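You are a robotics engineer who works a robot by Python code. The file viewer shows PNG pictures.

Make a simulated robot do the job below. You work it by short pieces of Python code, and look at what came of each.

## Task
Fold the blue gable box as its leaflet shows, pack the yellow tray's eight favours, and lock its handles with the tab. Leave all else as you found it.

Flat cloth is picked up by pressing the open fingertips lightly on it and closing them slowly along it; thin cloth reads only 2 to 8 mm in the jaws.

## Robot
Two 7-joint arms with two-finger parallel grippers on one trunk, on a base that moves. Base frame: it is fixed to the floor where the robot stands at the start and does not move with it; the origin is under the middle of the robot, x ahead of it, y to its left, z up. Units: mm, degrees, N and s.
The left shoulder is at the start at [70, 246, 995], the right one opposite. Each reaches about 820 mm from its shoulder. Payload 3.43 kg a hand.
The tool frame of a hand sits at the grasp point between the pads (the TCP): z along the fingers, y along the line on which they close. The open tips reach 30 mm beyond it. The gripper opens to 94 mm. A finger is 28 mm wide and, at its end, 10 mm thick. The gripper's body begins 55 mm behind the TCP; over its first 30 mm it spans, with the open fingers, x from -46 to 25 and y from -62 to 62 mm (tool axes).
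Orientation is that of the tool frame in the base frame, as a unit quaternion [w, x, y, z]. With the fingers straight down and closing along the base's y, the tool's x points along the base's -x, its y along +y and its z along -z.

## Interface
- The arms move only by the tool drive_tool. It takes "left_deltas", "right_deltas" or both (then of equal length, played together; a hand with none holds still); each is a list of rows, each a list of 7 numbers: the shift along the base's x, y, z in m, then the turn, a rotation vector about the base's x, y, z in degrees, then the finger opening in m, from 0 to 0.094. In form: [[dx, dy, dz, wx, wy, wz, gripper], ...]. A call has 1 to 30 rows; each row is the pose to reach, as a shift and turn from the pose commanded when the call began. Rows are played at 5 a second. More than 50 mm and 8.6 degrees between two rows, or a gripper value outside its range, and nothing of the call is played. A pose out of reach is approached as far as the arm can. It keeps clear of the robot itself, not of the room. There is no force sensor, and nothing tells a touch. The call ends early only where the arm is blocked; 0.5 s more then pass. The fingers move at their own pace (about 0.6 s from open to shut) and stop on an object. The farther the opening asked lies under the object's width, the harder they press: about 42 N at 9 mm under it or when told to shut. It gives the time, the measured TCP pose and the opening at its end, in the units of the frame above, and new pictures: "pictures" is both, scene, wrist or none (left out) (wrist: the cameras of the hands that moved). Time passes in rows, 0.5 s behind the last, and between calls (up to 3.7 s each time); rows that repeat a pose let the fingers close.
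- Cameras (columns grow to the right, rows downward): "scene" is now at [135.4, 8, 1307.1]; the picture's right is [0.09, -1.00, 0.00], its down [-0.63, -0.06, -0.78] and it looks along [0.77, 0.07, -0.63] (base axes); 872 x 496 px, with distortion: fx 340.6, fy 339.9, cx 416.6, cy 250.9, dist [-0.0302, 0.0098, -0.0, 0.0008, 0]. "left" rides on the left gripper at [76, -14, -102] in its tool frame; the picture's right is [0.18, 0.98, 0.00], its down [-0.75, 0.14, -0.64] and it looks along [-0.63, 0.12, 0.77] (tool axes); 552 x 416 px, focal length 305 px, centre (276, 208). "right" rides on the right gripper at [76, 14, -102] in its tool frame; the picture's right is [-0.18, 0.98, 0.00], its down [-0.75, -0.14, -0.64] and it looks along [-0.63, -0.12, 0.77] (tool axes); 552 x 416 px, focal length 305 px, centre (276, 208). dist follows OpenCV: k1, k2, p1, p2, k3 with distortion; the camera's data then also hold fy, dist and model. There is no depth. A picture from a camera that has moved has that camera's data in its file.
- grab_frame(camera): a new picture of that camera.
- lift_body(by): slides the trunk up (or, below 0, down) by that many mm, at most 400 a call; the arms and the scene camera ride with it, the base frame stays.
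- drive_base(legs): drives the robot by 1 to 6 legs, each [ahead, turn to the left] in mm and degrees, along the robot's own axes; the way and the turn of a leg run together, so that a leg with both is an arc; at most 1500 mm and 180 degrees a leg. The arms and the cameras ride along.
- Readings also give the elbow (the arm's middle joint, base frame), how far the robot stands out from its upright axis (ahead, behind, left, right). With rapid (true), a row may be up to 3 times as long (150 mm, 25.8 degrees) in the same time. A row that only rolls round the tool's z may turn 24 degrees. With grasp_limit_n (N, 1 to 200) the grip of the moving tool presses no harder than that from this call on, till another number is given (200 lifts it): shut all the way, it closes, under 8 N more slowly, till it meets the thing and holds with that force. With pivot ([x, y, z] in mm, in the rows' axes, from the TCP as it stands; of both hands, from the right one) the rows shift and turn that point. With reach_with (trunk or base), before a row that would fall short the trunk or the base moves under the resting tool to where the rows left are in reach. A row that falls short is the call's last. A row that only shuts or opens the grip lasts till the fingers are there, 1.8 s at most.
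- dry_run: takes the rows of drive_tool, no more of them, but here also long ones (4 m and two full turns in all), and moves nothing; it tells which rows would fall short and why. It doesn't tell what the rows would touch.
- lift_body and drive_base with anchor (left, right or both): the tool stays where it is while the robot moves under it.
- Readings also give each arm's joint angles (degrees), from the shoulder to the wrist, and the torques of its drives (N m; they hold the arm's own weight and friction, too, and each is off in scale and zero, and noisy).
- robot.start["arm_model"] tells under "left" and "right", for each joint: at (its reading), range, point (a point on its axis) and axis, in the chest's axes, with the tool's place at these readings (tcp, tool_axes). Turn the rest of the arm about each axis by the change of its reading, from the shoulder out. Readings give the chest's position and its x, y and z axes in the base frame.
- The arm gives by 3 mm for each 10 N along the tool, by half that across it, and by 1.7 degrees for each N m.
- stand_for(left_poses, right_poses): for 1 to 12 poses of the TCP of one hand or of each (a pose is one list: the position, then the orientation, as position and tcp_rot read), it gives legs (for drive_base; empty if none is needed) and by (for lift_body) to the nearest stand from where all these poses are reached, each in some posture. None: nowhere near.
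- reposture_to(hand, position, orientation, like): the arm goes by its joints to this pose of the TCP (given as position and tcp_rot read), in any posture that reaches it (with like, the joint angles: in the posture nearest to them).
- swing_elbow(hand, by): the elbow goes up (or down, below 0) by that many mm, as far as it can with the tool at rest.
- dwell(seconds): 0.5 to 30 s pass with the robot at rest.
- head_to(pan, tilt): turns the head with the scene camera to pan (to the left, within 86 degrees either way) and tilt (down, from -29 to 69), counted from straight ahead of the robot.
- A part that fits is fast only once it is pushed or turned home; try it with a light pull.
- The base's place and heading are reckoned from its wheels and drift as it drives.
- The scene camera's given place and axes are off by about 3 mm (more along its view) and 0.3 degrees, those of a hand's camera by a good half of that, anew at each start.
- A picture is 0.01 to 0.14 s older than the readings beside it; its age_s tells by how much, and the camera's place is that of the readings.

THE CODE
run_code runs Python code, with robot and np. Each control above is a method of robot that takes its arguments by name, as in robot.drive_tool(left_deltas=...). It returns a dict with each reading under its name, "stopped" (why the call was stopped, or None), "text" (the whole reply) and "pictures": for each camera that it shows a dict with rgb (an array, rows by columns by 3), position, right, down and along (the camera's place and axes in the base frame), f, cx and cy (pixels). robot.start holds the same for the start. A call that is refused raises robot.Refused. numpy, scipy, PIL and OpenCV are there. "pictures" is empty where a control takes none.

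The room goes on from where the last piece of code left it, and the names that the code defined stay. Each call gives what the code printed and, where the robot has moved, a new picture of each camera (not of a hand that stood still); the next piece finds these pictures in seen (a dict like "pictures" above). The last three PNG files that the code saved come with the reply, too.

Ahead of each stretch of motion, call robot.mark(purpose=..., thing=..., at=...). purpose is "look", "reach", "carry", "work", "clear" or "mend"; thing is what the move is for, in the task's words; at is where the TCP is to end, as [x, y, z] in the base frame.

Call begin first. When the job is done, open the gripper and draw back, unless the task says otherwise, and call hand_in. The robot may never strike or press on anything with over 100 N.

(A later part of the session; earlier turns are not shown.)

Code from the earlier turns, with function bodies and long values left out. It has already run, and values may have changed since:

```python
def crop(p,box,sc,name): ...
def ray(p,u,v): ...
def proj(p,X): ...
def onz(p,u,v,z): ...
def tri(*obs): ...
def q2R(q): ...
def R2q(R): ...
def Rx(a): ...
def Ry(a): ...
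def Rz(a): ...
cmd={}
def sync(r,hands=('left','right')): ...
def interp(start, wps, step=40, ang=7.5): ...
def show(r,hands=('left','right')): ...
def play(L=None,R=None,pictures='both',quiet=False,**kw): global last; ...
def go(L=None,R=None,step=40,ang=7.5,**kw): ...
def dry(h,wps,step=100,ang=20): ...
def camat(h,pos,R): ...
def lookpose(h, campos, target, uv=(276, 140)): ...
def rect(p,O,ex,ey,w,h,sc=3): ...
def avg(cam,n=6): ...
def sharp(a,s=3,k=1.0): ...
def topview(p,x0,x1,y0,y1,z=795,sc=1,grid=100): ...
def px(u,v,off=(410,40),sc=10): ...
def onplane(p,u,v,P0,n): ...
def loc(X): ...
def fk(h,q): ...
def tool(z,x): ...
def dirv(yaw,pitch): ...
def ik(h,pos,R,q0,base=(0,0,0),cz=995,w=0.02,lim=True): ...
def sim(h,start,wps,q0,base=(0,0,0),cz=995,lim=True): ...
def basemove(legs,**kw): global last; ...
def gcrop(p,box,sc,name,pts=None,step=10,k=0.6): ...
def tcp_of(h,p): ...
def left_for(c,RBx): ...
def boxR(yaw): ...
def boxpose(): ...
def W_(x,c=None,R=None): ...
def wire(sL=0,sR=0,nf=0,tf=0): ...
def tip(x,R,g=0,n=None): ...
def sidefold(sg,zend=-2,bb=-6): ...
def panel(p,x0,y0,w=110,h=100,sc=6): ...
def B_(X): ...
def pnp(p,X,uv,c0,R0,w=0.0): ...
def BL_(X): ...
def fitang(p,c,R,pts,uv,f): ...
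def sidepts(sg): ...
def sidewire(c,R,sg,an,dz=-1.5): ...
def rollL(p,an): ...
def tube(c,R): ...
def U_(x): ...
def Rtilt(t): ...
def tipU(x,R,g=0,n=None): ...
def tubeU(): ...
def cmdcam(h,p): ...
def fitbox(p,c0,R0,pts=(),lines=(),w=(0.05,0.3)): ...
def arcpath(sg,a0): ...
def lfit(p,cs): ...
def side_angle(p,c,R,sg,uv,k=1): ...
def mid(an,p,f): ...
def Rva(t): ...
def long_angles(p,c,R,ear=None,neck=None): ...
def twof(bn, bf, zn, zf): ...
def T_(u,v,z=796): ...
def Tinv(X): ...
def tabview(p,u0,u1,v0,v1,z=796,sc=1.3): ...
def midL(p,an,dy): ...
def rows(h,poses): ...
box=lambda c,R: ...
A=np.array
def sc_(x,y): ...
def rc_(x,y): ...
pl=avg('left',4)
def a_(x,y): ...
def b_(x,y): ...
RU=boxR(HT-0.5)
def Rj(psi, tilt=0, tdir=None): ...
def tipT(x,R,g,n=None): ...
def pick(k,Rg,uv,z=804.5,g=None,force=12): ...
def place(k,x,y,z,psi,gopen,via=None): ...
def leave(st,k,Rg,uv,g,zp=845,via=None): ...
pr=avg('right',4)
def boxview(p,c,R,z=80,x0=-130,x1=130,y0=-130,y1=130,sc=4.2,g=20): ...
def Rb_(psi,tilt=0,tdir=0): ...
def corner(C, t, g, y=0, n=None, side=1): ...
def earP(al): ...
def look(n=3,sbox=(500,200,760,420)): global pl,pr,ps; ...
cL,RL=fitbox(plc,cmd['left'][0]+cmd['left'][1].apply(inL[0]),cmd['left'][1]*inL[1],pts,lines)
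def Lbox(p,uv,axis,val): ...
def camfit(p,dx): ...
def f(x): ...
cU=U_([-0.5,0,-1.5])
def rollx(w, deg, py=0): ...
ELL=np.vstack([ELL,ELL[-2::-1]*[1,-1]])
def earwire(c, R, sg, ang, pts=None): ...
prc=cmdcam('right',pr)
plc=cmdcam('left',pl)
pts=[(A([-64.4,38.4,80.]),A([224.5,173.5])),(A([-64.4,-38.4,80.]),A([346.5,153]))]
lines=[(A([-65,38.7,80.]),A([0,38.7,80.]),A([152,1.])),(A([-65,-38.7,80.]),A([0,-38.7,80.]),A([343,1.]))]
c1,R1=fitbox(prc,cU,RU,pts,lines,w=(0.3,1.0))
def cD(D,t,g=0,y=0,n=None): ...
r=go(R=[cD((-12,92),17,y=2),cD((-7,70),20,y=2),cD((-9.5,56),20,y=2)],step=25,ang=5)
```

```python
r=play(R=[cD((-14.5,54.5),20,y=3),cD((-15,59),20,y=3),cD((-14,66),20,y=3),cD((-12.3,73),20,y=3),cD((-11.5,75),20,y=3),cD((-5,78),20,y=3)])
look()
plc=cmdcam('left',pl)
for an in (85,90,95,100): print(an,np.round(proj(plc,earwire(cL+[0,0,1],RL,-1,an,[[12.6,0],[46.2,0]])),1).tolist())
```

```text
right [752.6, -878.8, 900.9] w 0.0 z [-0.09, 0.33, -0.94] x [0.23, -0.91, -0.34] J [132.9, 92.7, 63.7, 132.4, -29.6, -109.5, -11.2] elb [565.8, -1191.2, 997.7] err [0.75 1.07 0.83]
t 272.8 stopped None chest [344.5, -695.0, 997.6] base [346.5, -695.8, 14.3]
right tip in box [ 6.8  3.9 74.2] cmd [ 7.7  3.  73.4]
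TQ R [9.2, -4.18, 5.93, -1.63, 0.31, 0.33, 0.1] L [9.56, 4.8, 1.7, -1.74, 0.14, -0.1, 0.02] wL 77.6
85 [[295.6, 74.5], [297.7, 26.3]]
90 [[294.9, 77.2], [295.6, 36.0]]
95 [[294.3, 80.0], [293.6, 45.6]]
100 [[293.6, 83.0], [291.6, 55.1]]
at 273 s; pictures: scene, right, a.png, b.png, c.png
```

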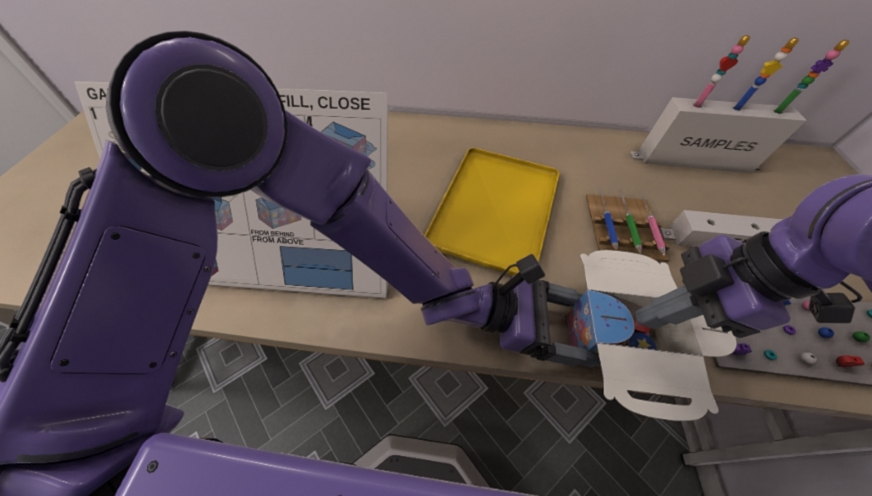

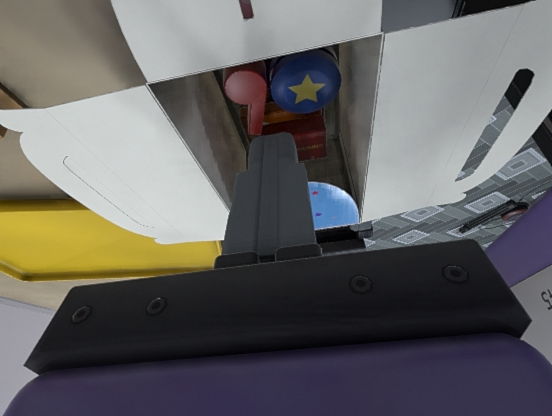

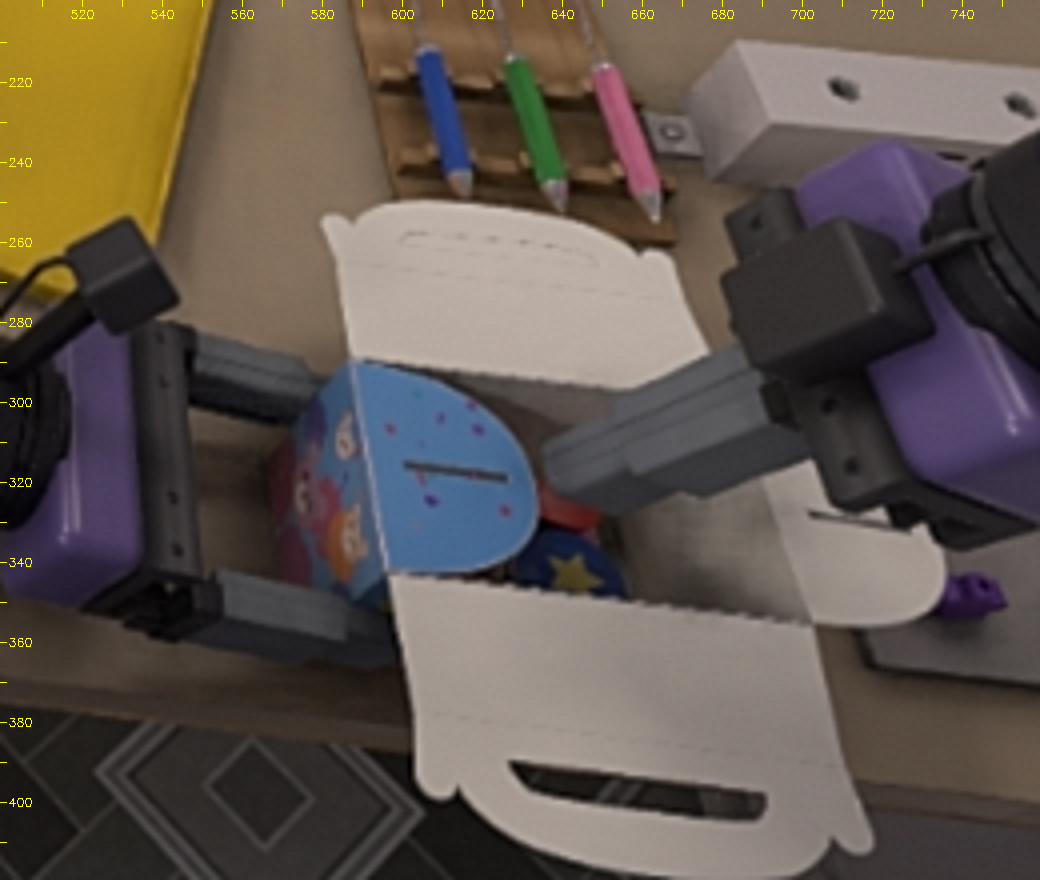

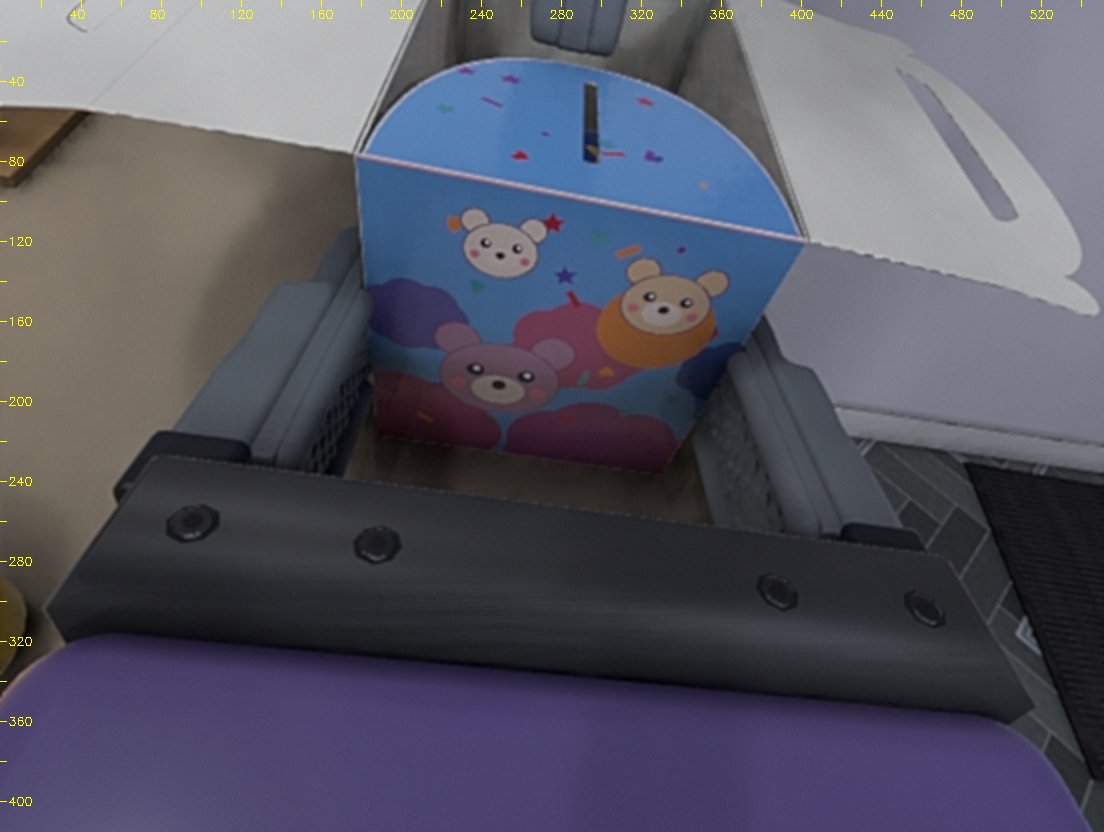

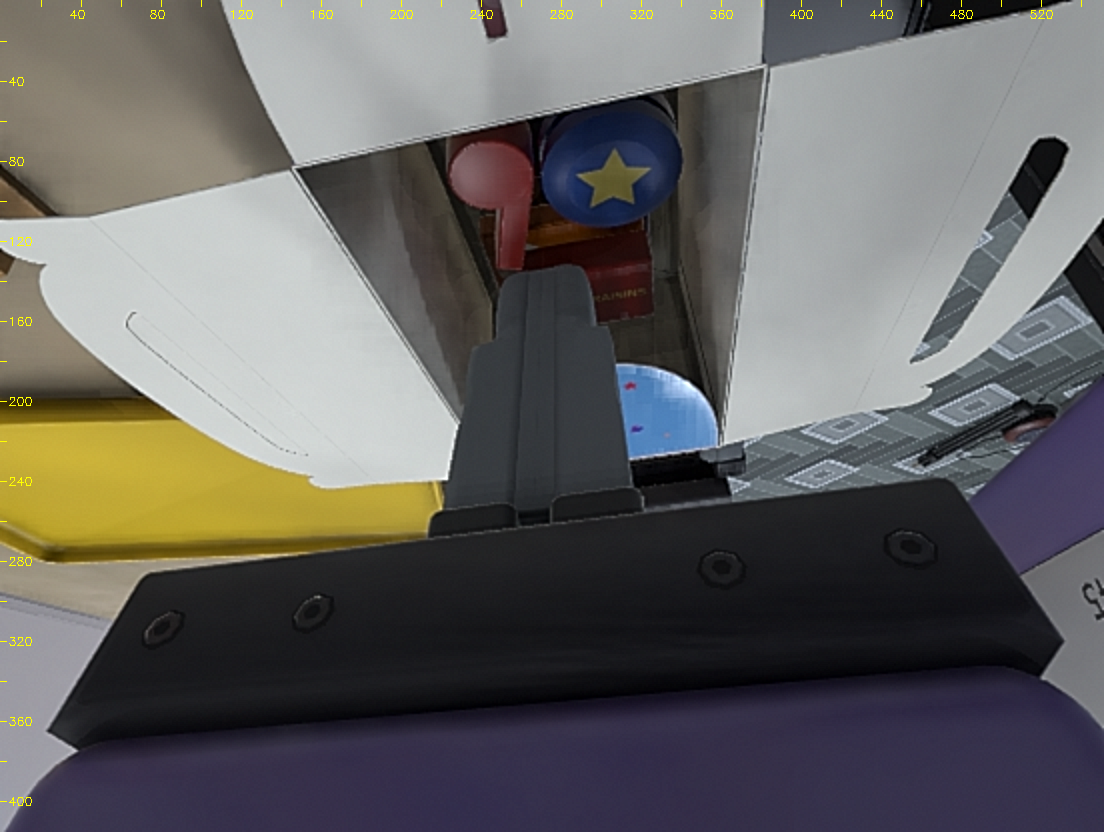

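```python
prc=cmdcam('right',pr)
pts=[(A([64.3,38.9,80.]),A([147,83.3])),(A([64.3,-38.9,80.]),A([382,33]))]
lines=[(A([-65,38.7,80.]),A([0,38.7,80.]),A([229.5,211.])),(A([-65,-38.7,80.]),A([0,-38.7,80.]),A([359.3,215.]))]
c1,R1=fitbox(prc,cU,RU,pts,lines,w=(0.2,1.0))
cU=U_([1.0,0,0])
W1=[cD((12,103),24),cD((80,108),35),cD((124,99),42),cD((126,73),44)]
W2=[cD((108,71),44),cD((96,83),42),cD((86,97),38),cD((73,105),32),cD((59,105),26),cD((49,98),19),cD((46,90),14),cD((46.2,86.5),12)]
dry('right',W1+W2,40,8)
robot.mark(purpose='reach',thing='blue gable box (right ear)',at=list(map(float,W1[-1][0])))
P=interp(cmd['right'],W1,36,7)
r=play(R=P,pictures='none')
robot.mark(purpose='work',thing='blue gable box (fold right ear)',at=list(map(float,W2[-1][0])))
r=go(R=W2,step=18,ang=7)
look()
```

```text
shift [-0.93 -0.6  -1.23] turn [0.44 0.05 0.34] res [-0.1  -0.14  0.04  0.15 -0.07 -0.04]
every row is in reach
right [782.0, -1016.1, 882.9] w 0.0 z [-0.17, 0.67, -0.72] x [0.17, -0.7, -0.7] J [133.1, 111.0, 61.1, 109.3, -10.1, -126.0, -33.2] elb [496.6, -1202.9, 933.8] err [-0.95 -0.1  -0.8 ]
t 274.8 stopped None chest [344.4, -695.0, 997.6] base [346.5, -695.8, 14.2]
right [760.5, -927.5, 913.8] w 0.0 z [-0.06, 0.2, -0.98] x [0.23, -0.95, -0.21] J [132.0, 95.1, 68.9, 130.3, -25.1, -125.3, -5.3] elb [554.8, -1196.6, 991.1] err [-0.3   0.33  2.26]
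t 277.7 stopped None chest [344.5, -694.9, 997.6] base [346.5, -695.8, 14.2]
right tip in box [59.  -0.3 86. ] cmd [59.4  0.  83.7]
TQ R [7.82, -4.65, 5.6, -1.28, 0.09, 0.34, 0.02] L [9.54, 6.29, 1.73, -1.6, 0.03, -0.2, 0.03] wL 77.6
at 278 s; pictures: scene, right, a.png, b.png, c.png
```

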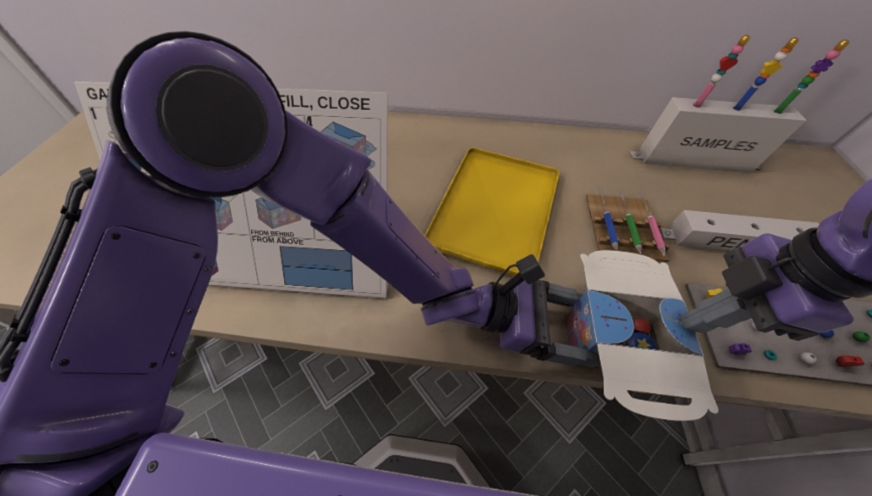

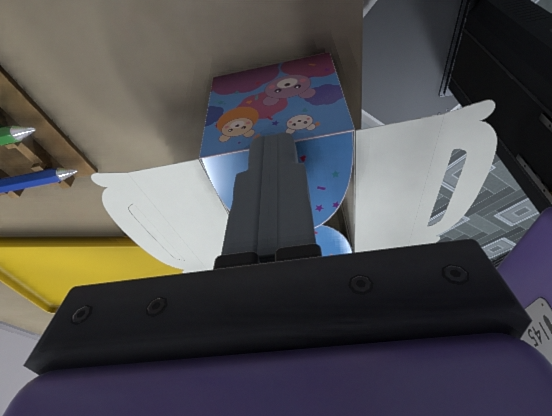

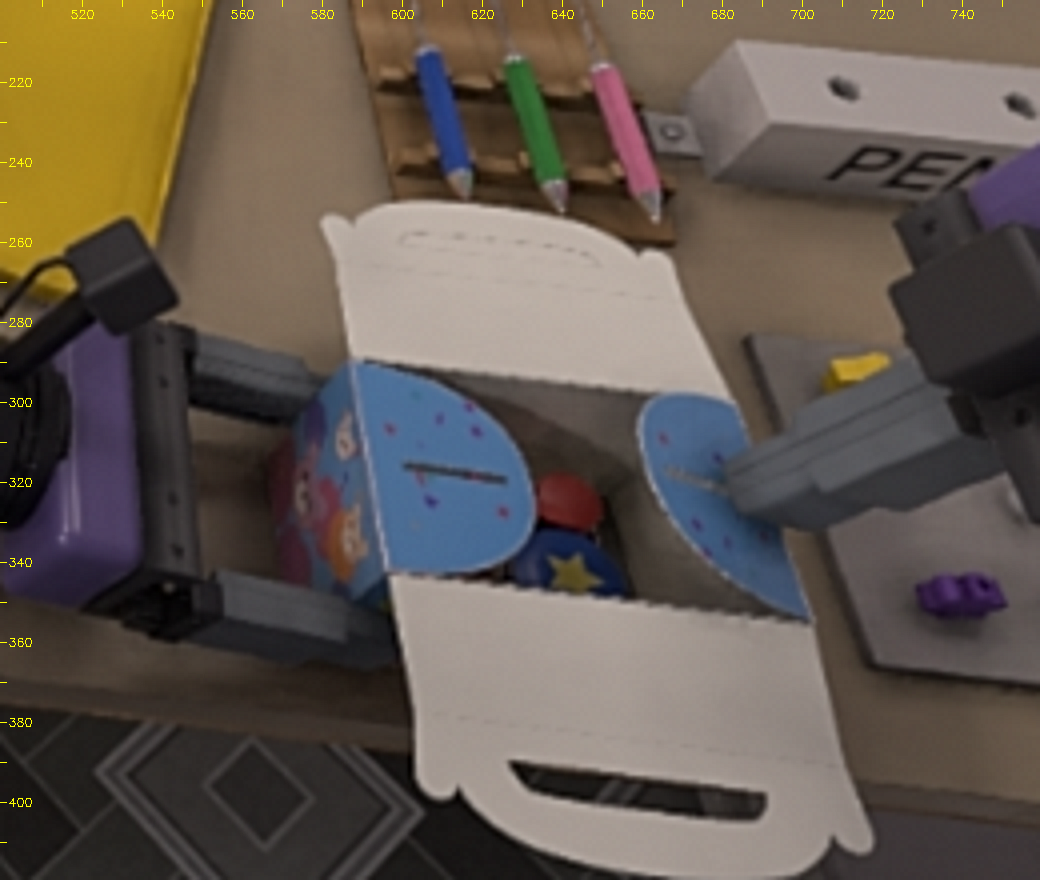

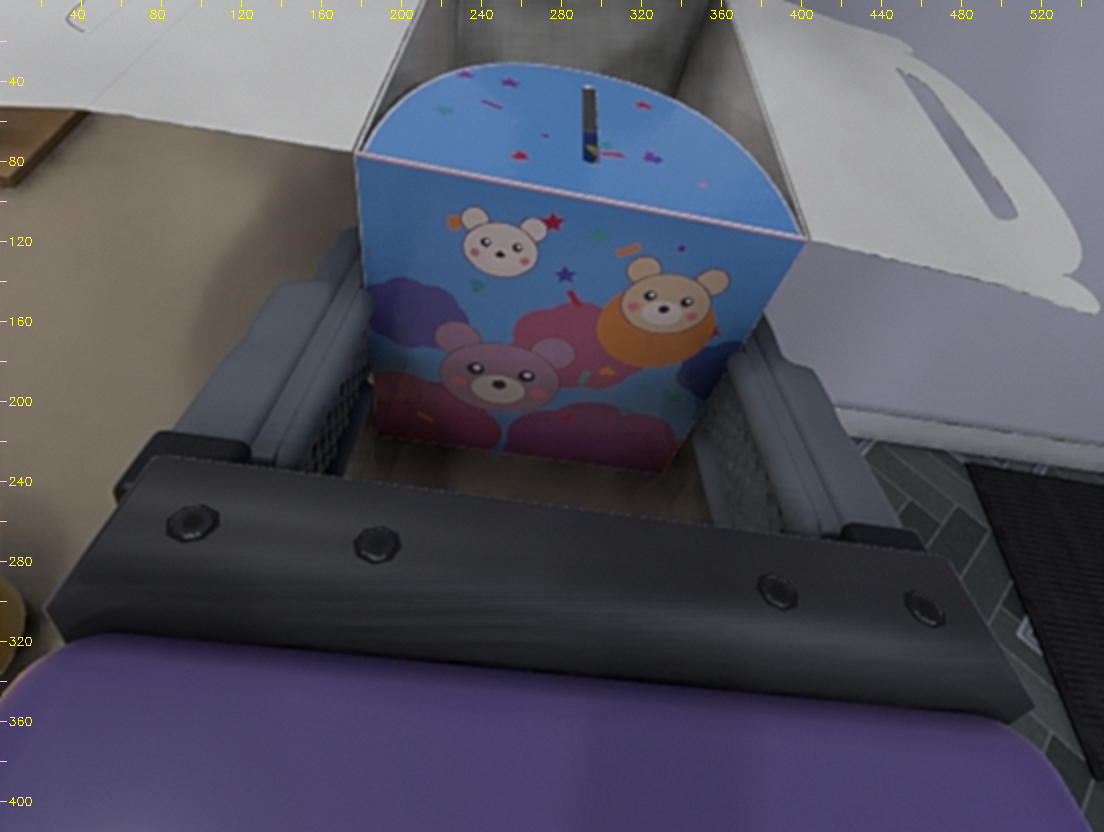

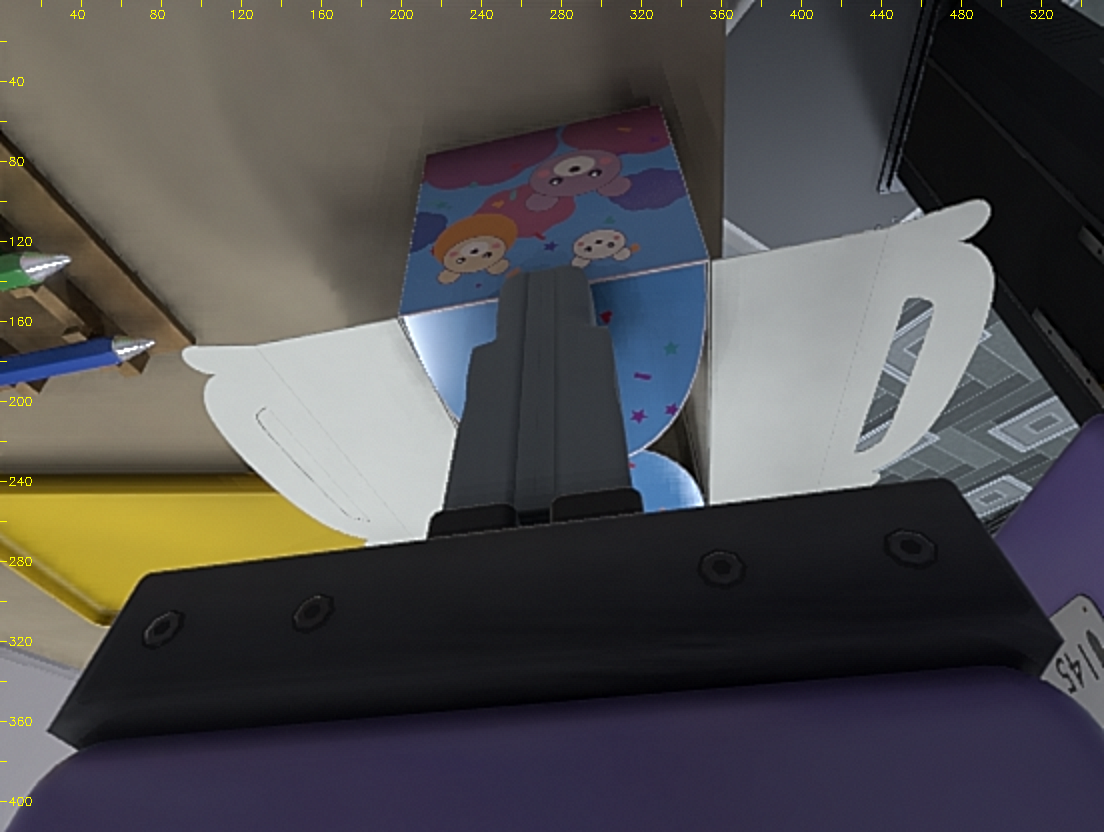

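```python
robot.mark(purpose='work',thing='blue gable box (crease of right ear)',at=list(map(float,cD((47,73),12)[0])))
r=play(R=[cD((47,82.5),12),cD((47.3,77),12)]+[cD((47.6,73),12)]*7,pictures='wrist');print(r['right_joint torques'],r['left_joint torques'])
pp=r['pictures']['right']
r=play(R=[cD((47,83),12),cD((38,95),14),cD((12,105),18)])
look()
gcrop(pp,(0,0,552,416),2,'b.png',step=20)
```

```text
right [760.7, -928.3, 909.3] w 0.0 z [-0.04, 0.2, -0.98] x [0.23, -0.95, -0.21] J [131.7, 95.8, 68.3, 130.5, -26.8, -124.2, -6.6] elb [551.2, -1195.6, 988.0] err [-0.44  0.89 11.26]
t 279.6 stopped None chest [343.7, -694.5, 996.8] base [346.5, -695.8, 14.3]
[-0.14, -3.73, 0.23, 1.46, -0.42, -0.2, 0.04] [10.06, 6.38, 2.32, -0.89, -0.33, -0.55, -0.08]
right [753.4, -896.4, 929.1] w 0.0 z [-0.08, 0.3, -0.95] x [0.22, -0.93, -0.31] J [133.3, 92.5, 69.1, 130.3, -22.4, -118.6, -6.0] elb [565.8, -1194.0, 1001.0] err [0.28 0.85 1.24]
t 280.8 stopped None chest [342.8, -695.5, 996.6] base [346.5, -695.8, 14.2]
right tip in box [ 24.1   0.3 102.1] cmd [ 24.8   0.  100.8]
TQ R [8.31, -4.55, 5.59, -2.05, 0.2, 0.43, 0.02] L [10.19, 6.21, 1.69, -1.89, 0.11, -0.16, 0.07] wL 77.6
at 281 s; pictures: scene, right, a.png, c.png, b.png
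```

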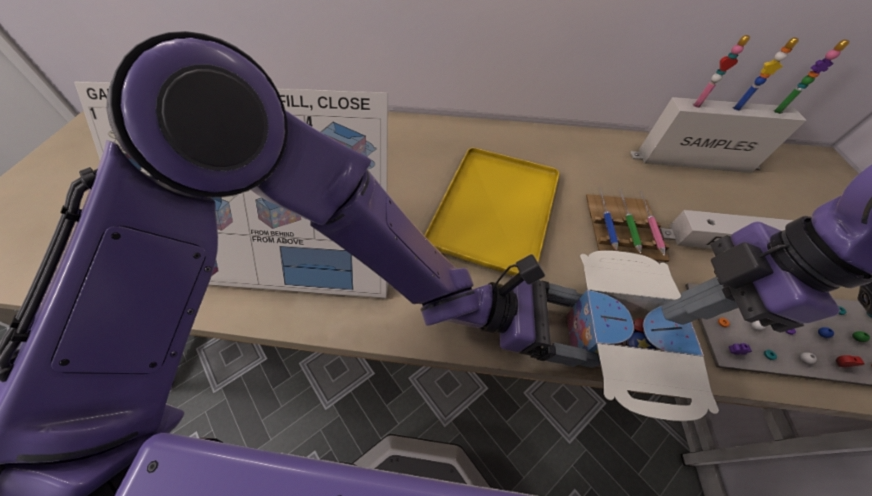

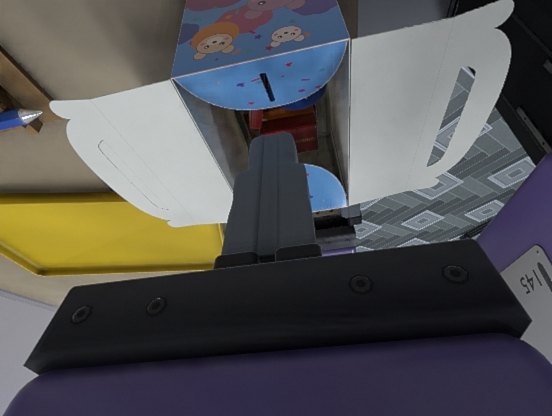

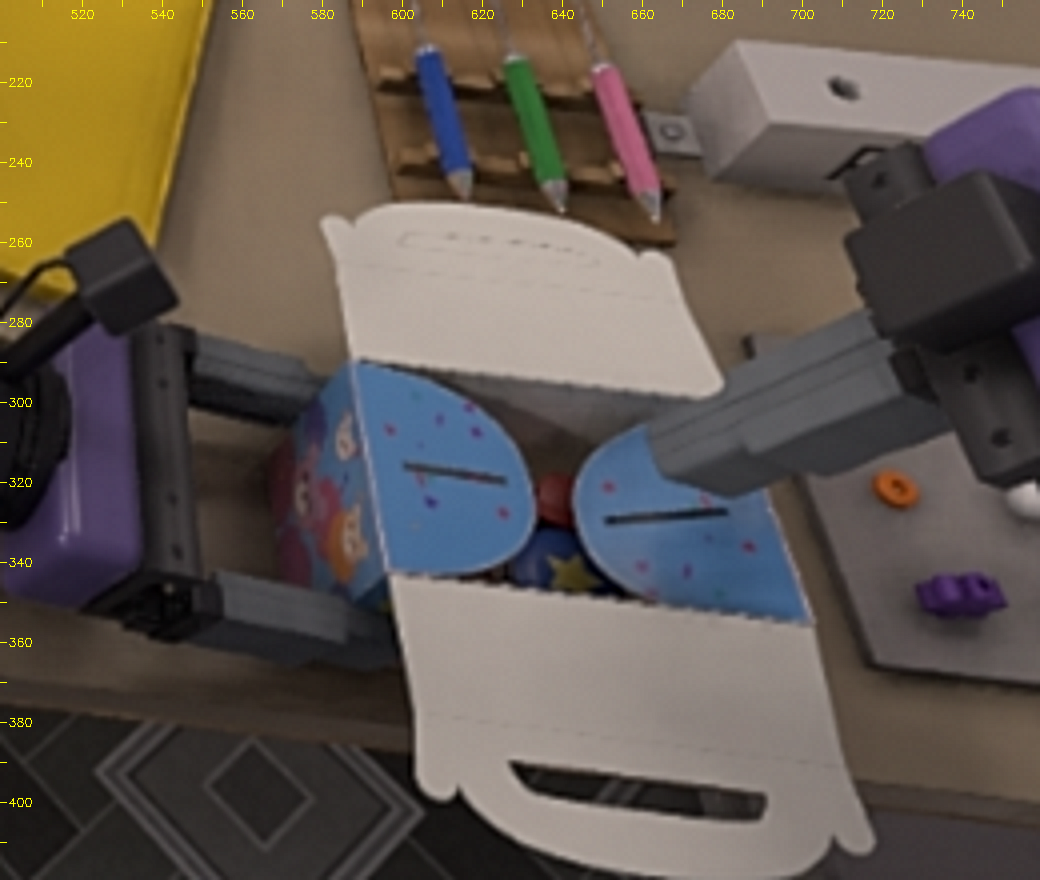

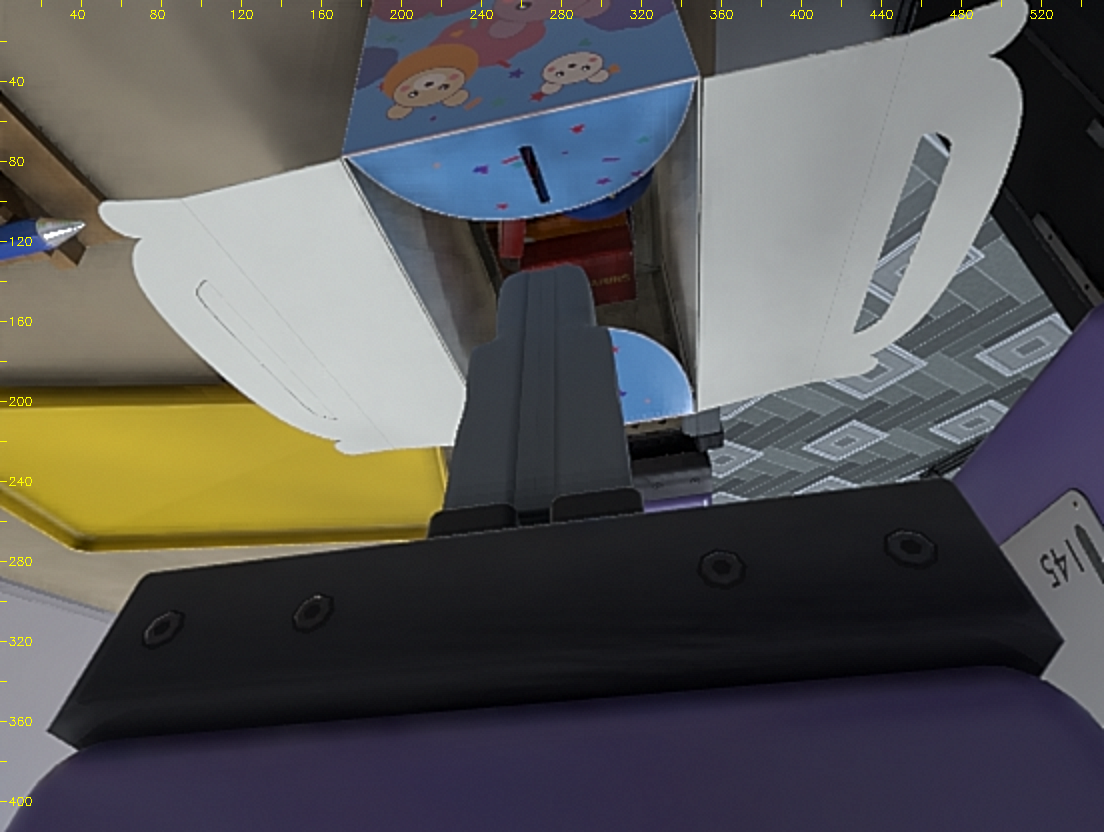

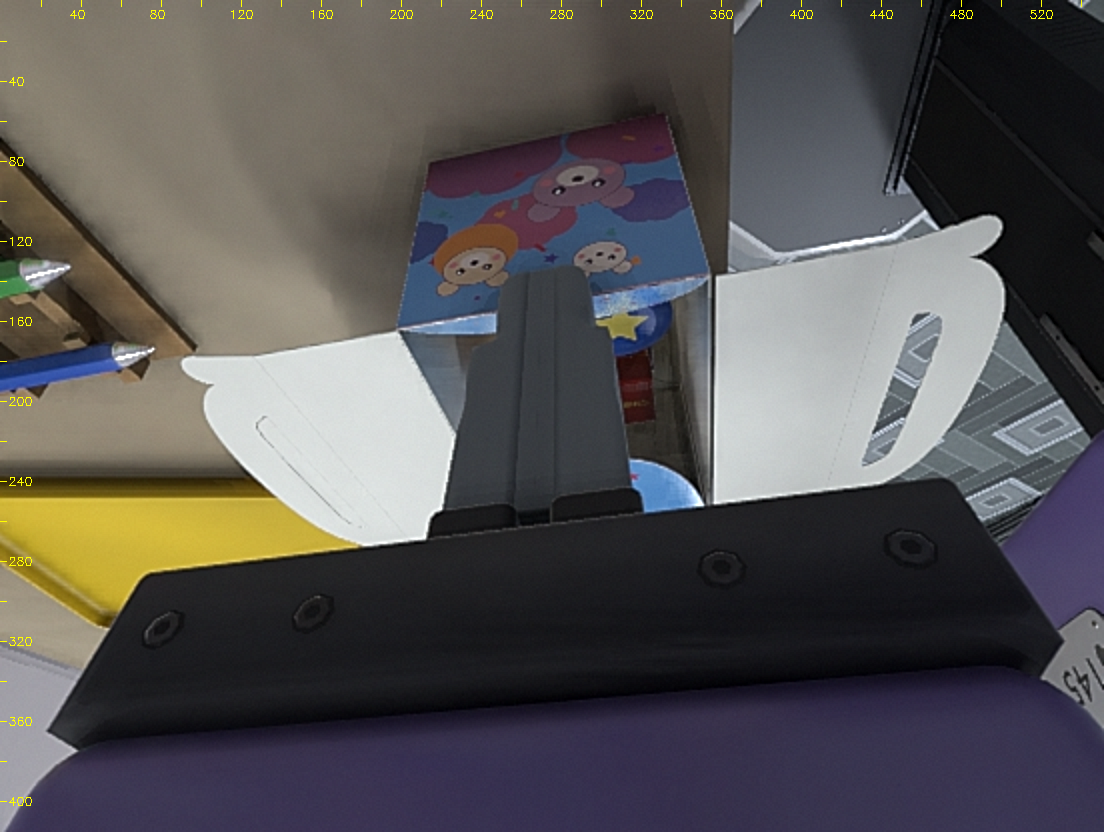

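```python
prc=cmdcam('right',pr)
pts=[(A([64.9,39.6,80.]),A([170.5,77.7])),(A([64.9,-39.6,80.]),A([349,37.7]))]
lines=[(A([-65,38.7,80.]),A([0,38.7,80.]),A([232,190.])),(A([-65,-38.7,80.]),A([0,-38.7,80.]),A([346.3,200.]))]
c1,R1=fitbox(prc,cU,RU,pts,lines,w=(0.2,1.0))
for an in (100,105,110,115,120): print(an,np.round(proj(prc,earwire(c1,R1,1,an,[[12.6,0],[46.2,0]])),1).tolist())
gcrop(prc,(150,10,380,220),4.6,'a.png',pts=[earwire(c1,R1,1,an) for an in(90,110)]+[earwire(c1,R1,-1,93)])
```

```text
shift [-3.52  0.32 -2.6 ] turn [0.44 0.46 0.8 ] res [-0.44 -0.12  0.33  0.24 -0.43  0.28]
100 [[262.8, 81.4], [275.4, 125.5]]
105 [[262.6, 79.6], [274.7, 119.6]]
110 [[262.4, 77.6], [273.9, 113.5]]
115 [[262.1, 75.5], [273.0, 107.1]]
120 [[261.8, 73.3], [272.0, 100.5]]
at 281 s; pictures: a.png
```

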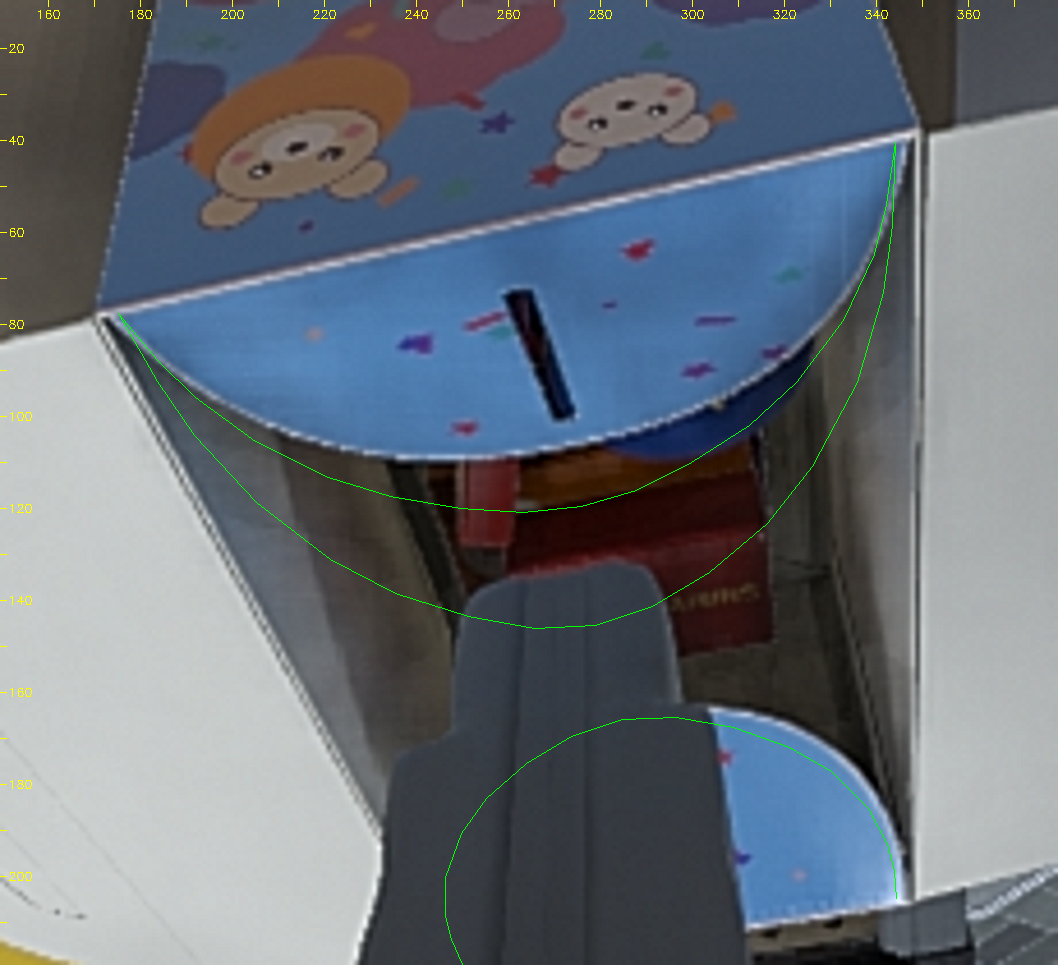

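```python
cU=U_([0,0,0])
rr=46.3
def eC(th): a=np.radians(th);return A([64.4-rr*np.sin(a),80+rr*np.cos(a)-8.3])
robot.mark(purpose='mend',thing='blue gable box (right ear back to flat)',at=list(map(float,corner(eC(89),0,0)[0])))
W=[corner((25,88),4,43),corner((24,70),0,43),corner(eC(120),0,43,n=2)]
P=interp(cmd['right'],W,22,7)
r=play(R=P+[(P[-1][0],P[-1][1],0)],grasp_limit_n=5,pictures='wrist')
gcrop(r['pictures']['right'],(0,0,552,416),2,'d.png',step=20)
print(r['right_width'])
if 26<r['right_width']<41:
    r=play(R=[corner(eC(a),0,0) for a in(113,104,95,89)])
look()
```

```text
right [749.1, -874.6, 878.2] w 0.0 z [-0.0, -0.0, -1.0] x [0.24, -0.97, 0.0] J [129.2, 81.3, 64.5, 136.9, -37.1, -117.1, 4.7] elb [602.8, -1175.5, 1031.7] err [1.66 0.04 1.15]
t 285.0 stopped None chest [342.8, -695.6, 996.6] base [346.5, -695.8, 14.2]
0.0
right tip in box [11.2  1.5 49.7] cmd [10.8 -0.  48.5]
TQ R [10.23, -2.81, 5.58, -1.72, -0.07, 0.2, 0.05] L [9.54, 5.88, 1.53, -1.49, 0.13, -0.12, 0.07] wL 77.6
at 285 s; pictures: scene, right, a.png, b.png, c.png
```

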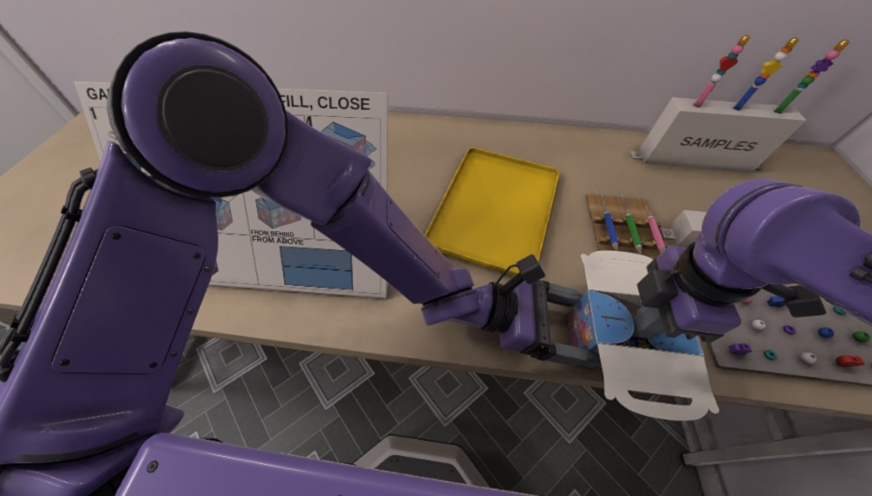

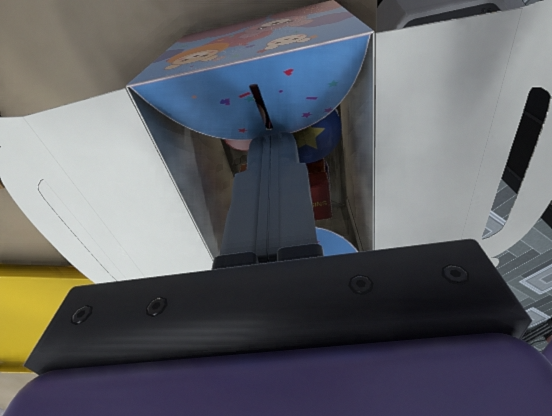

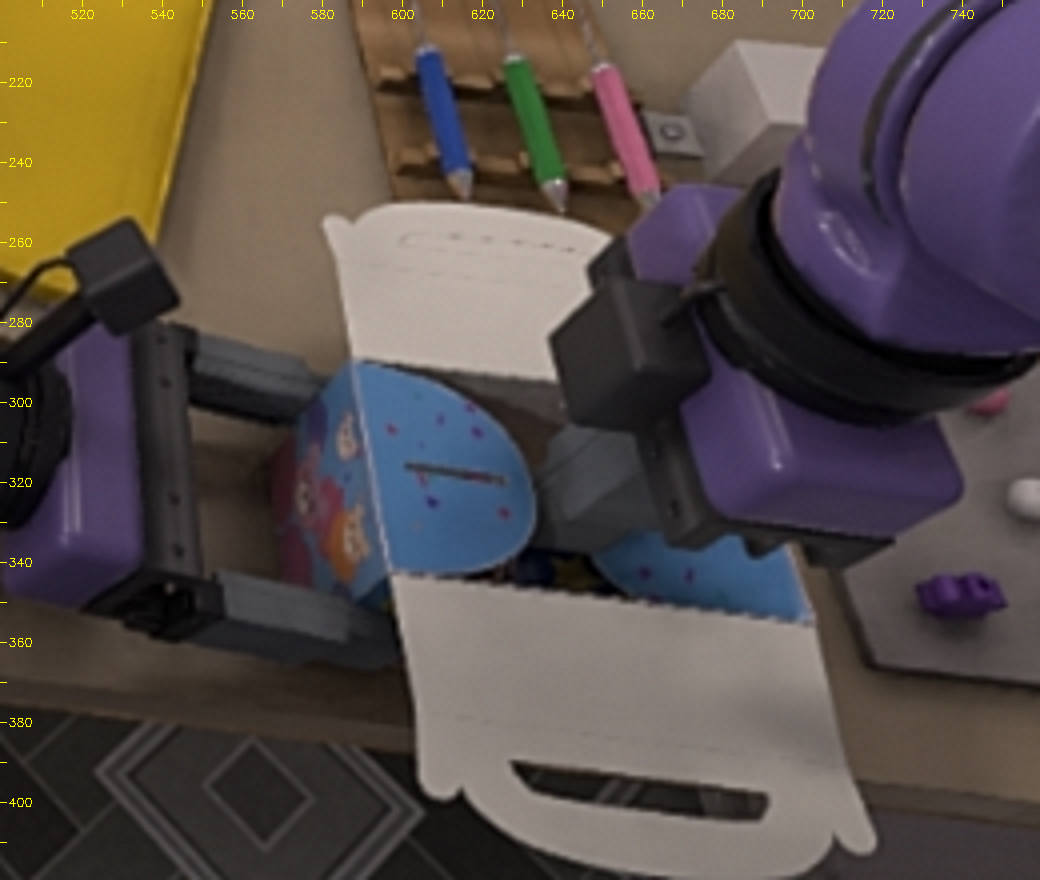

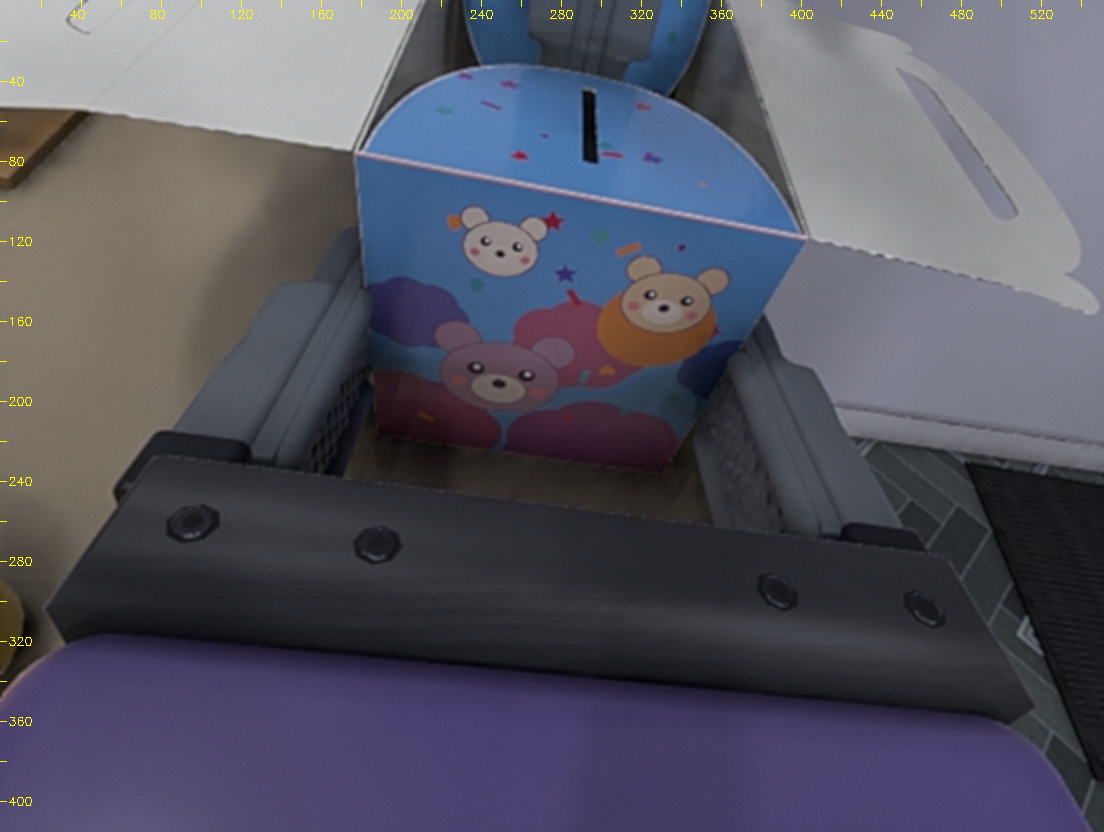

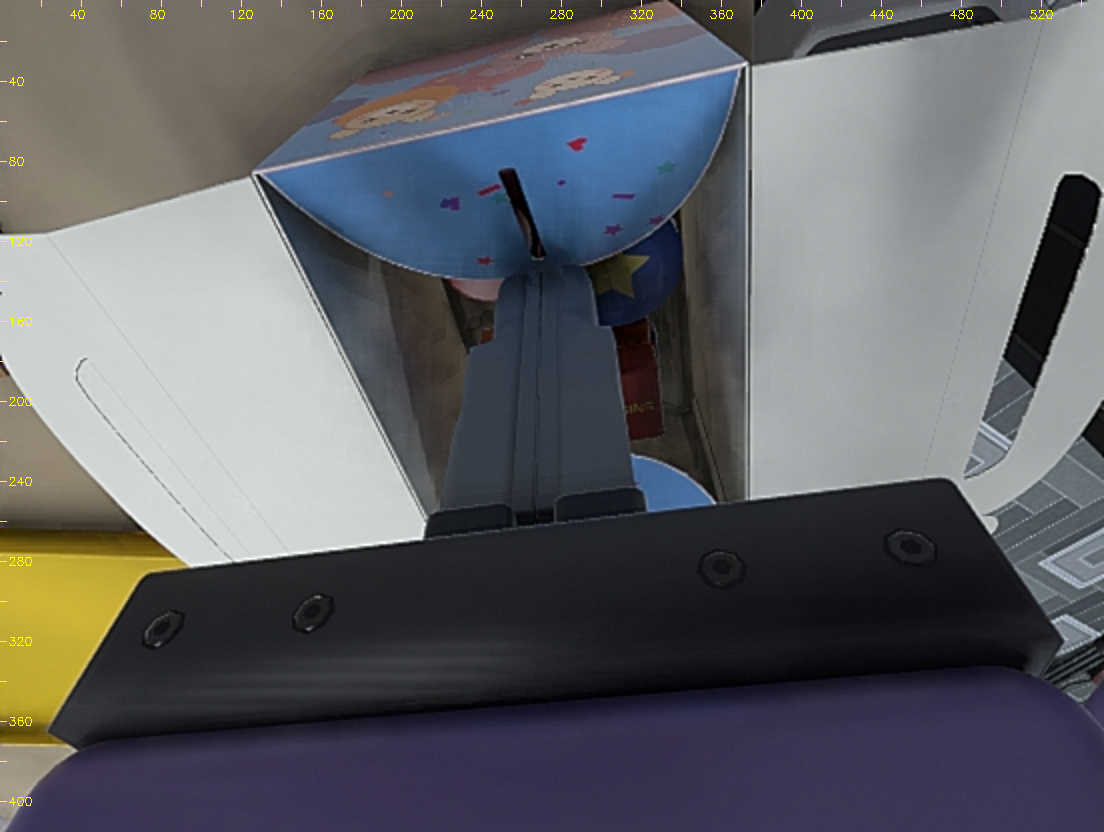

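```python
def padE(E,t,g,y=0,n=None):
    # jaws along x; top leans to -x by t; E=(x,z) is the tip edge of the -x finger's pad
    tr=np.radians(t);T=A([E[0]+g/2*np.cos(tr),y,E[1]+g/2*np.sin(tr)])
    return tipU(T,Rb_(0,t,180),g,n)
w1=corner((22,98),0,0)
w2=padE((-8,98),29,80,y=6)
print(robot.dry_run(right_deltas=rows('right',interp(cmd['right'],[w1,w2,padE((19,48),29,80,y=6)],40,8)))['text'])
robot.mark(purpose='mend',thing='blue gable box (right ear back to flat)',at=list(map(float,padE((19,48),29,80,y=6)[0])))
r=go(R=[w1],step=25,pictures='wrist')
pr=avg('right',3);prc=cmdcam('right',pr);R75=prc
gcrop(prc,(150,0,390,230),4.4,'a.png',pts=[earwire(cU,RU,1,an) for an in(110,120,130)]+[earwire(cU,RU,-1,93)])
for an in (110,115,120,125,130): print(an,np.round(proj(prc,earwire(cU,RU,1,an,[[0,0],[12.6,0],[46.2,0]])),1).tolist())
```

```text
every row is in reach
right [747.3, -873.3, 926.8] w 0.0 z [-0.0, -0.0, -1.0] x [0.24, -0.97, 0.0] J [135.7, 78.7, 66.7, 133.9, -25.3, -124.2, 9.1] elb [607.0, -1170.0, 1050.0] err [ 0.42 -0.89  0.3 ]
t 285.9 stopped None chest [342.8, -695.6, 996.6] base [346.5, -695.8, 14.2]
110 [[251.5, 20.6], [258.2, 48.7], [271.7, 105.9]]
115 [[251.5, 20.6], [258.1, 47.2], [271.3, 100.6]]
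120 [[251.5, 20.6], [257.9, 45.5], [270.7, 95.0]]
125 [[251.5, 20.6], [257.7, 43.6], [270.0, 89.1]]
130 [[251.5, 20.6], [257.5, 41.5], [269.3, 82.8]]
at 286 s; pictures: scene, right, a.png
```

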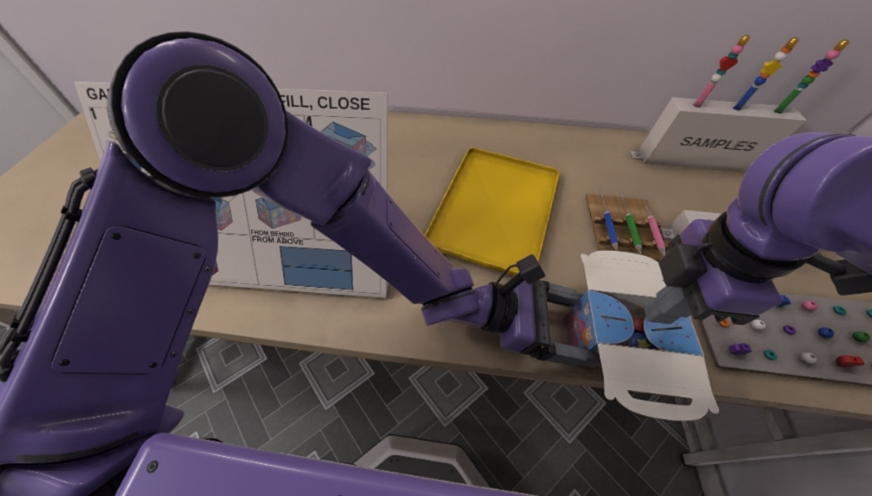

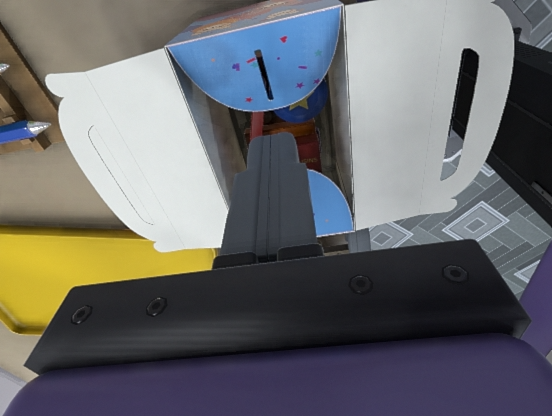

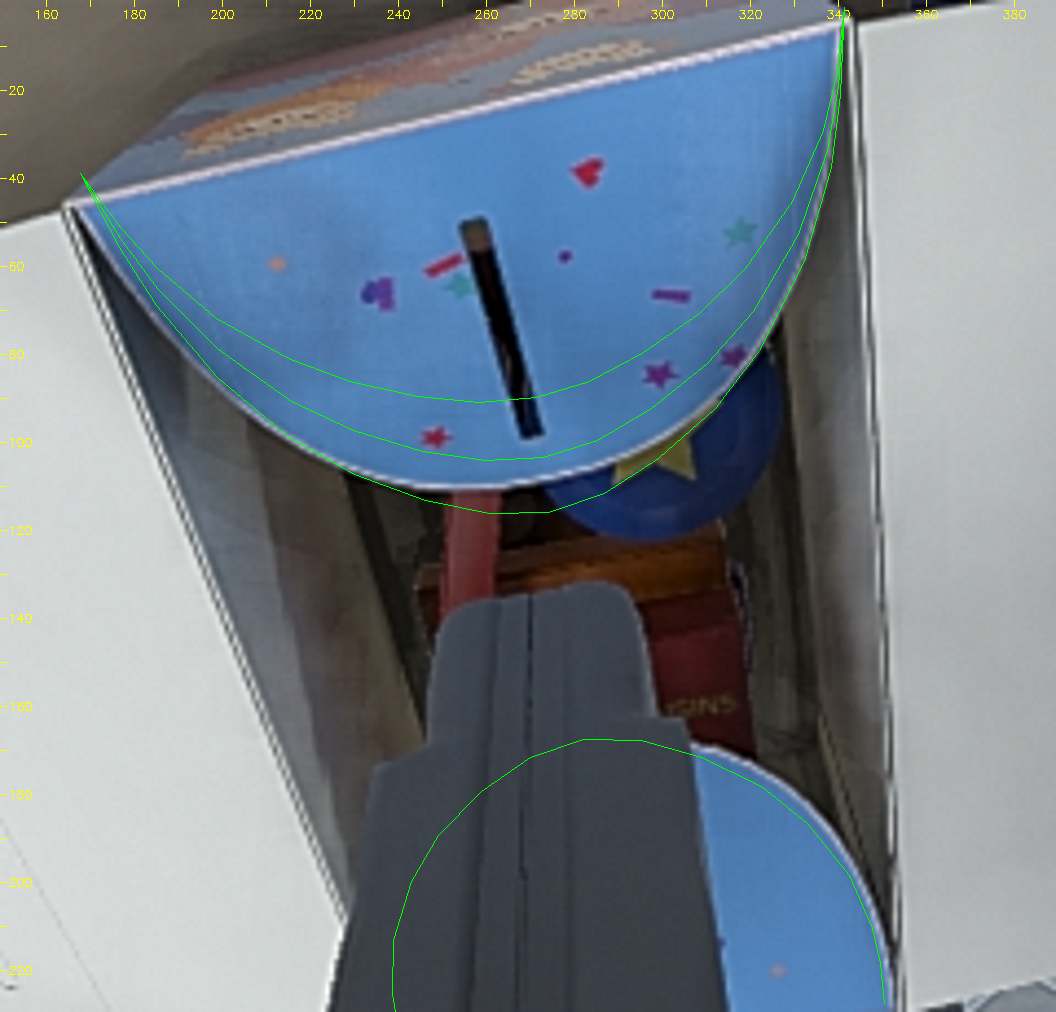

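```python
tE=25;ax=A([-np.sin(np.radians(tE)),np.cos(np.radians(tE))])
E0=A([17.6-2.4,54])-7*ax     # lowest point, pad 2 mm off the ear's tip
r=go(R=[padE(E0+55*ax,tE,76,y=20),padE(E0+20*ax,tE,76,y=21,n=2)],step=25,ang=8.3)
look()
prc=cmdcam('right',pr)
gcrop(prc,(100,0,480,260),3.2,'c.png',pts=[earwire(U_([-1.8,0,0]),RU,1,120),earwire(cU,RU,-1,93)])
```

```text
right [771.5, -890.4, 909.2] w 76.0 z [0.1, -0.41, -0.91] x [-0.97, -0.24, -0.0] J [149.7, 59.3, 44.8, 132.0, -31.4, -126.6, 104.0] elb [631.1, -1124.8, 1124.7] err [-1.34 -0.83  1.67]
t 289.4 stopped None chest [344.1, -696.0, 993.8] base [346.5, -695.8, 14.2]
right tip in box [44.5 19.5 83.5] cmd [44.1 21.  81.8]
TQ R [10.94, -2.82, 5.12, -3.75, -0.27, 0.01, 0.0] L [9.27, 5.43, 1.66, -1.6, 0.08, -0.1, 0.08] wL 77.6
at 289 s; pictures: scene, right, a.png, b.png, c.png
```

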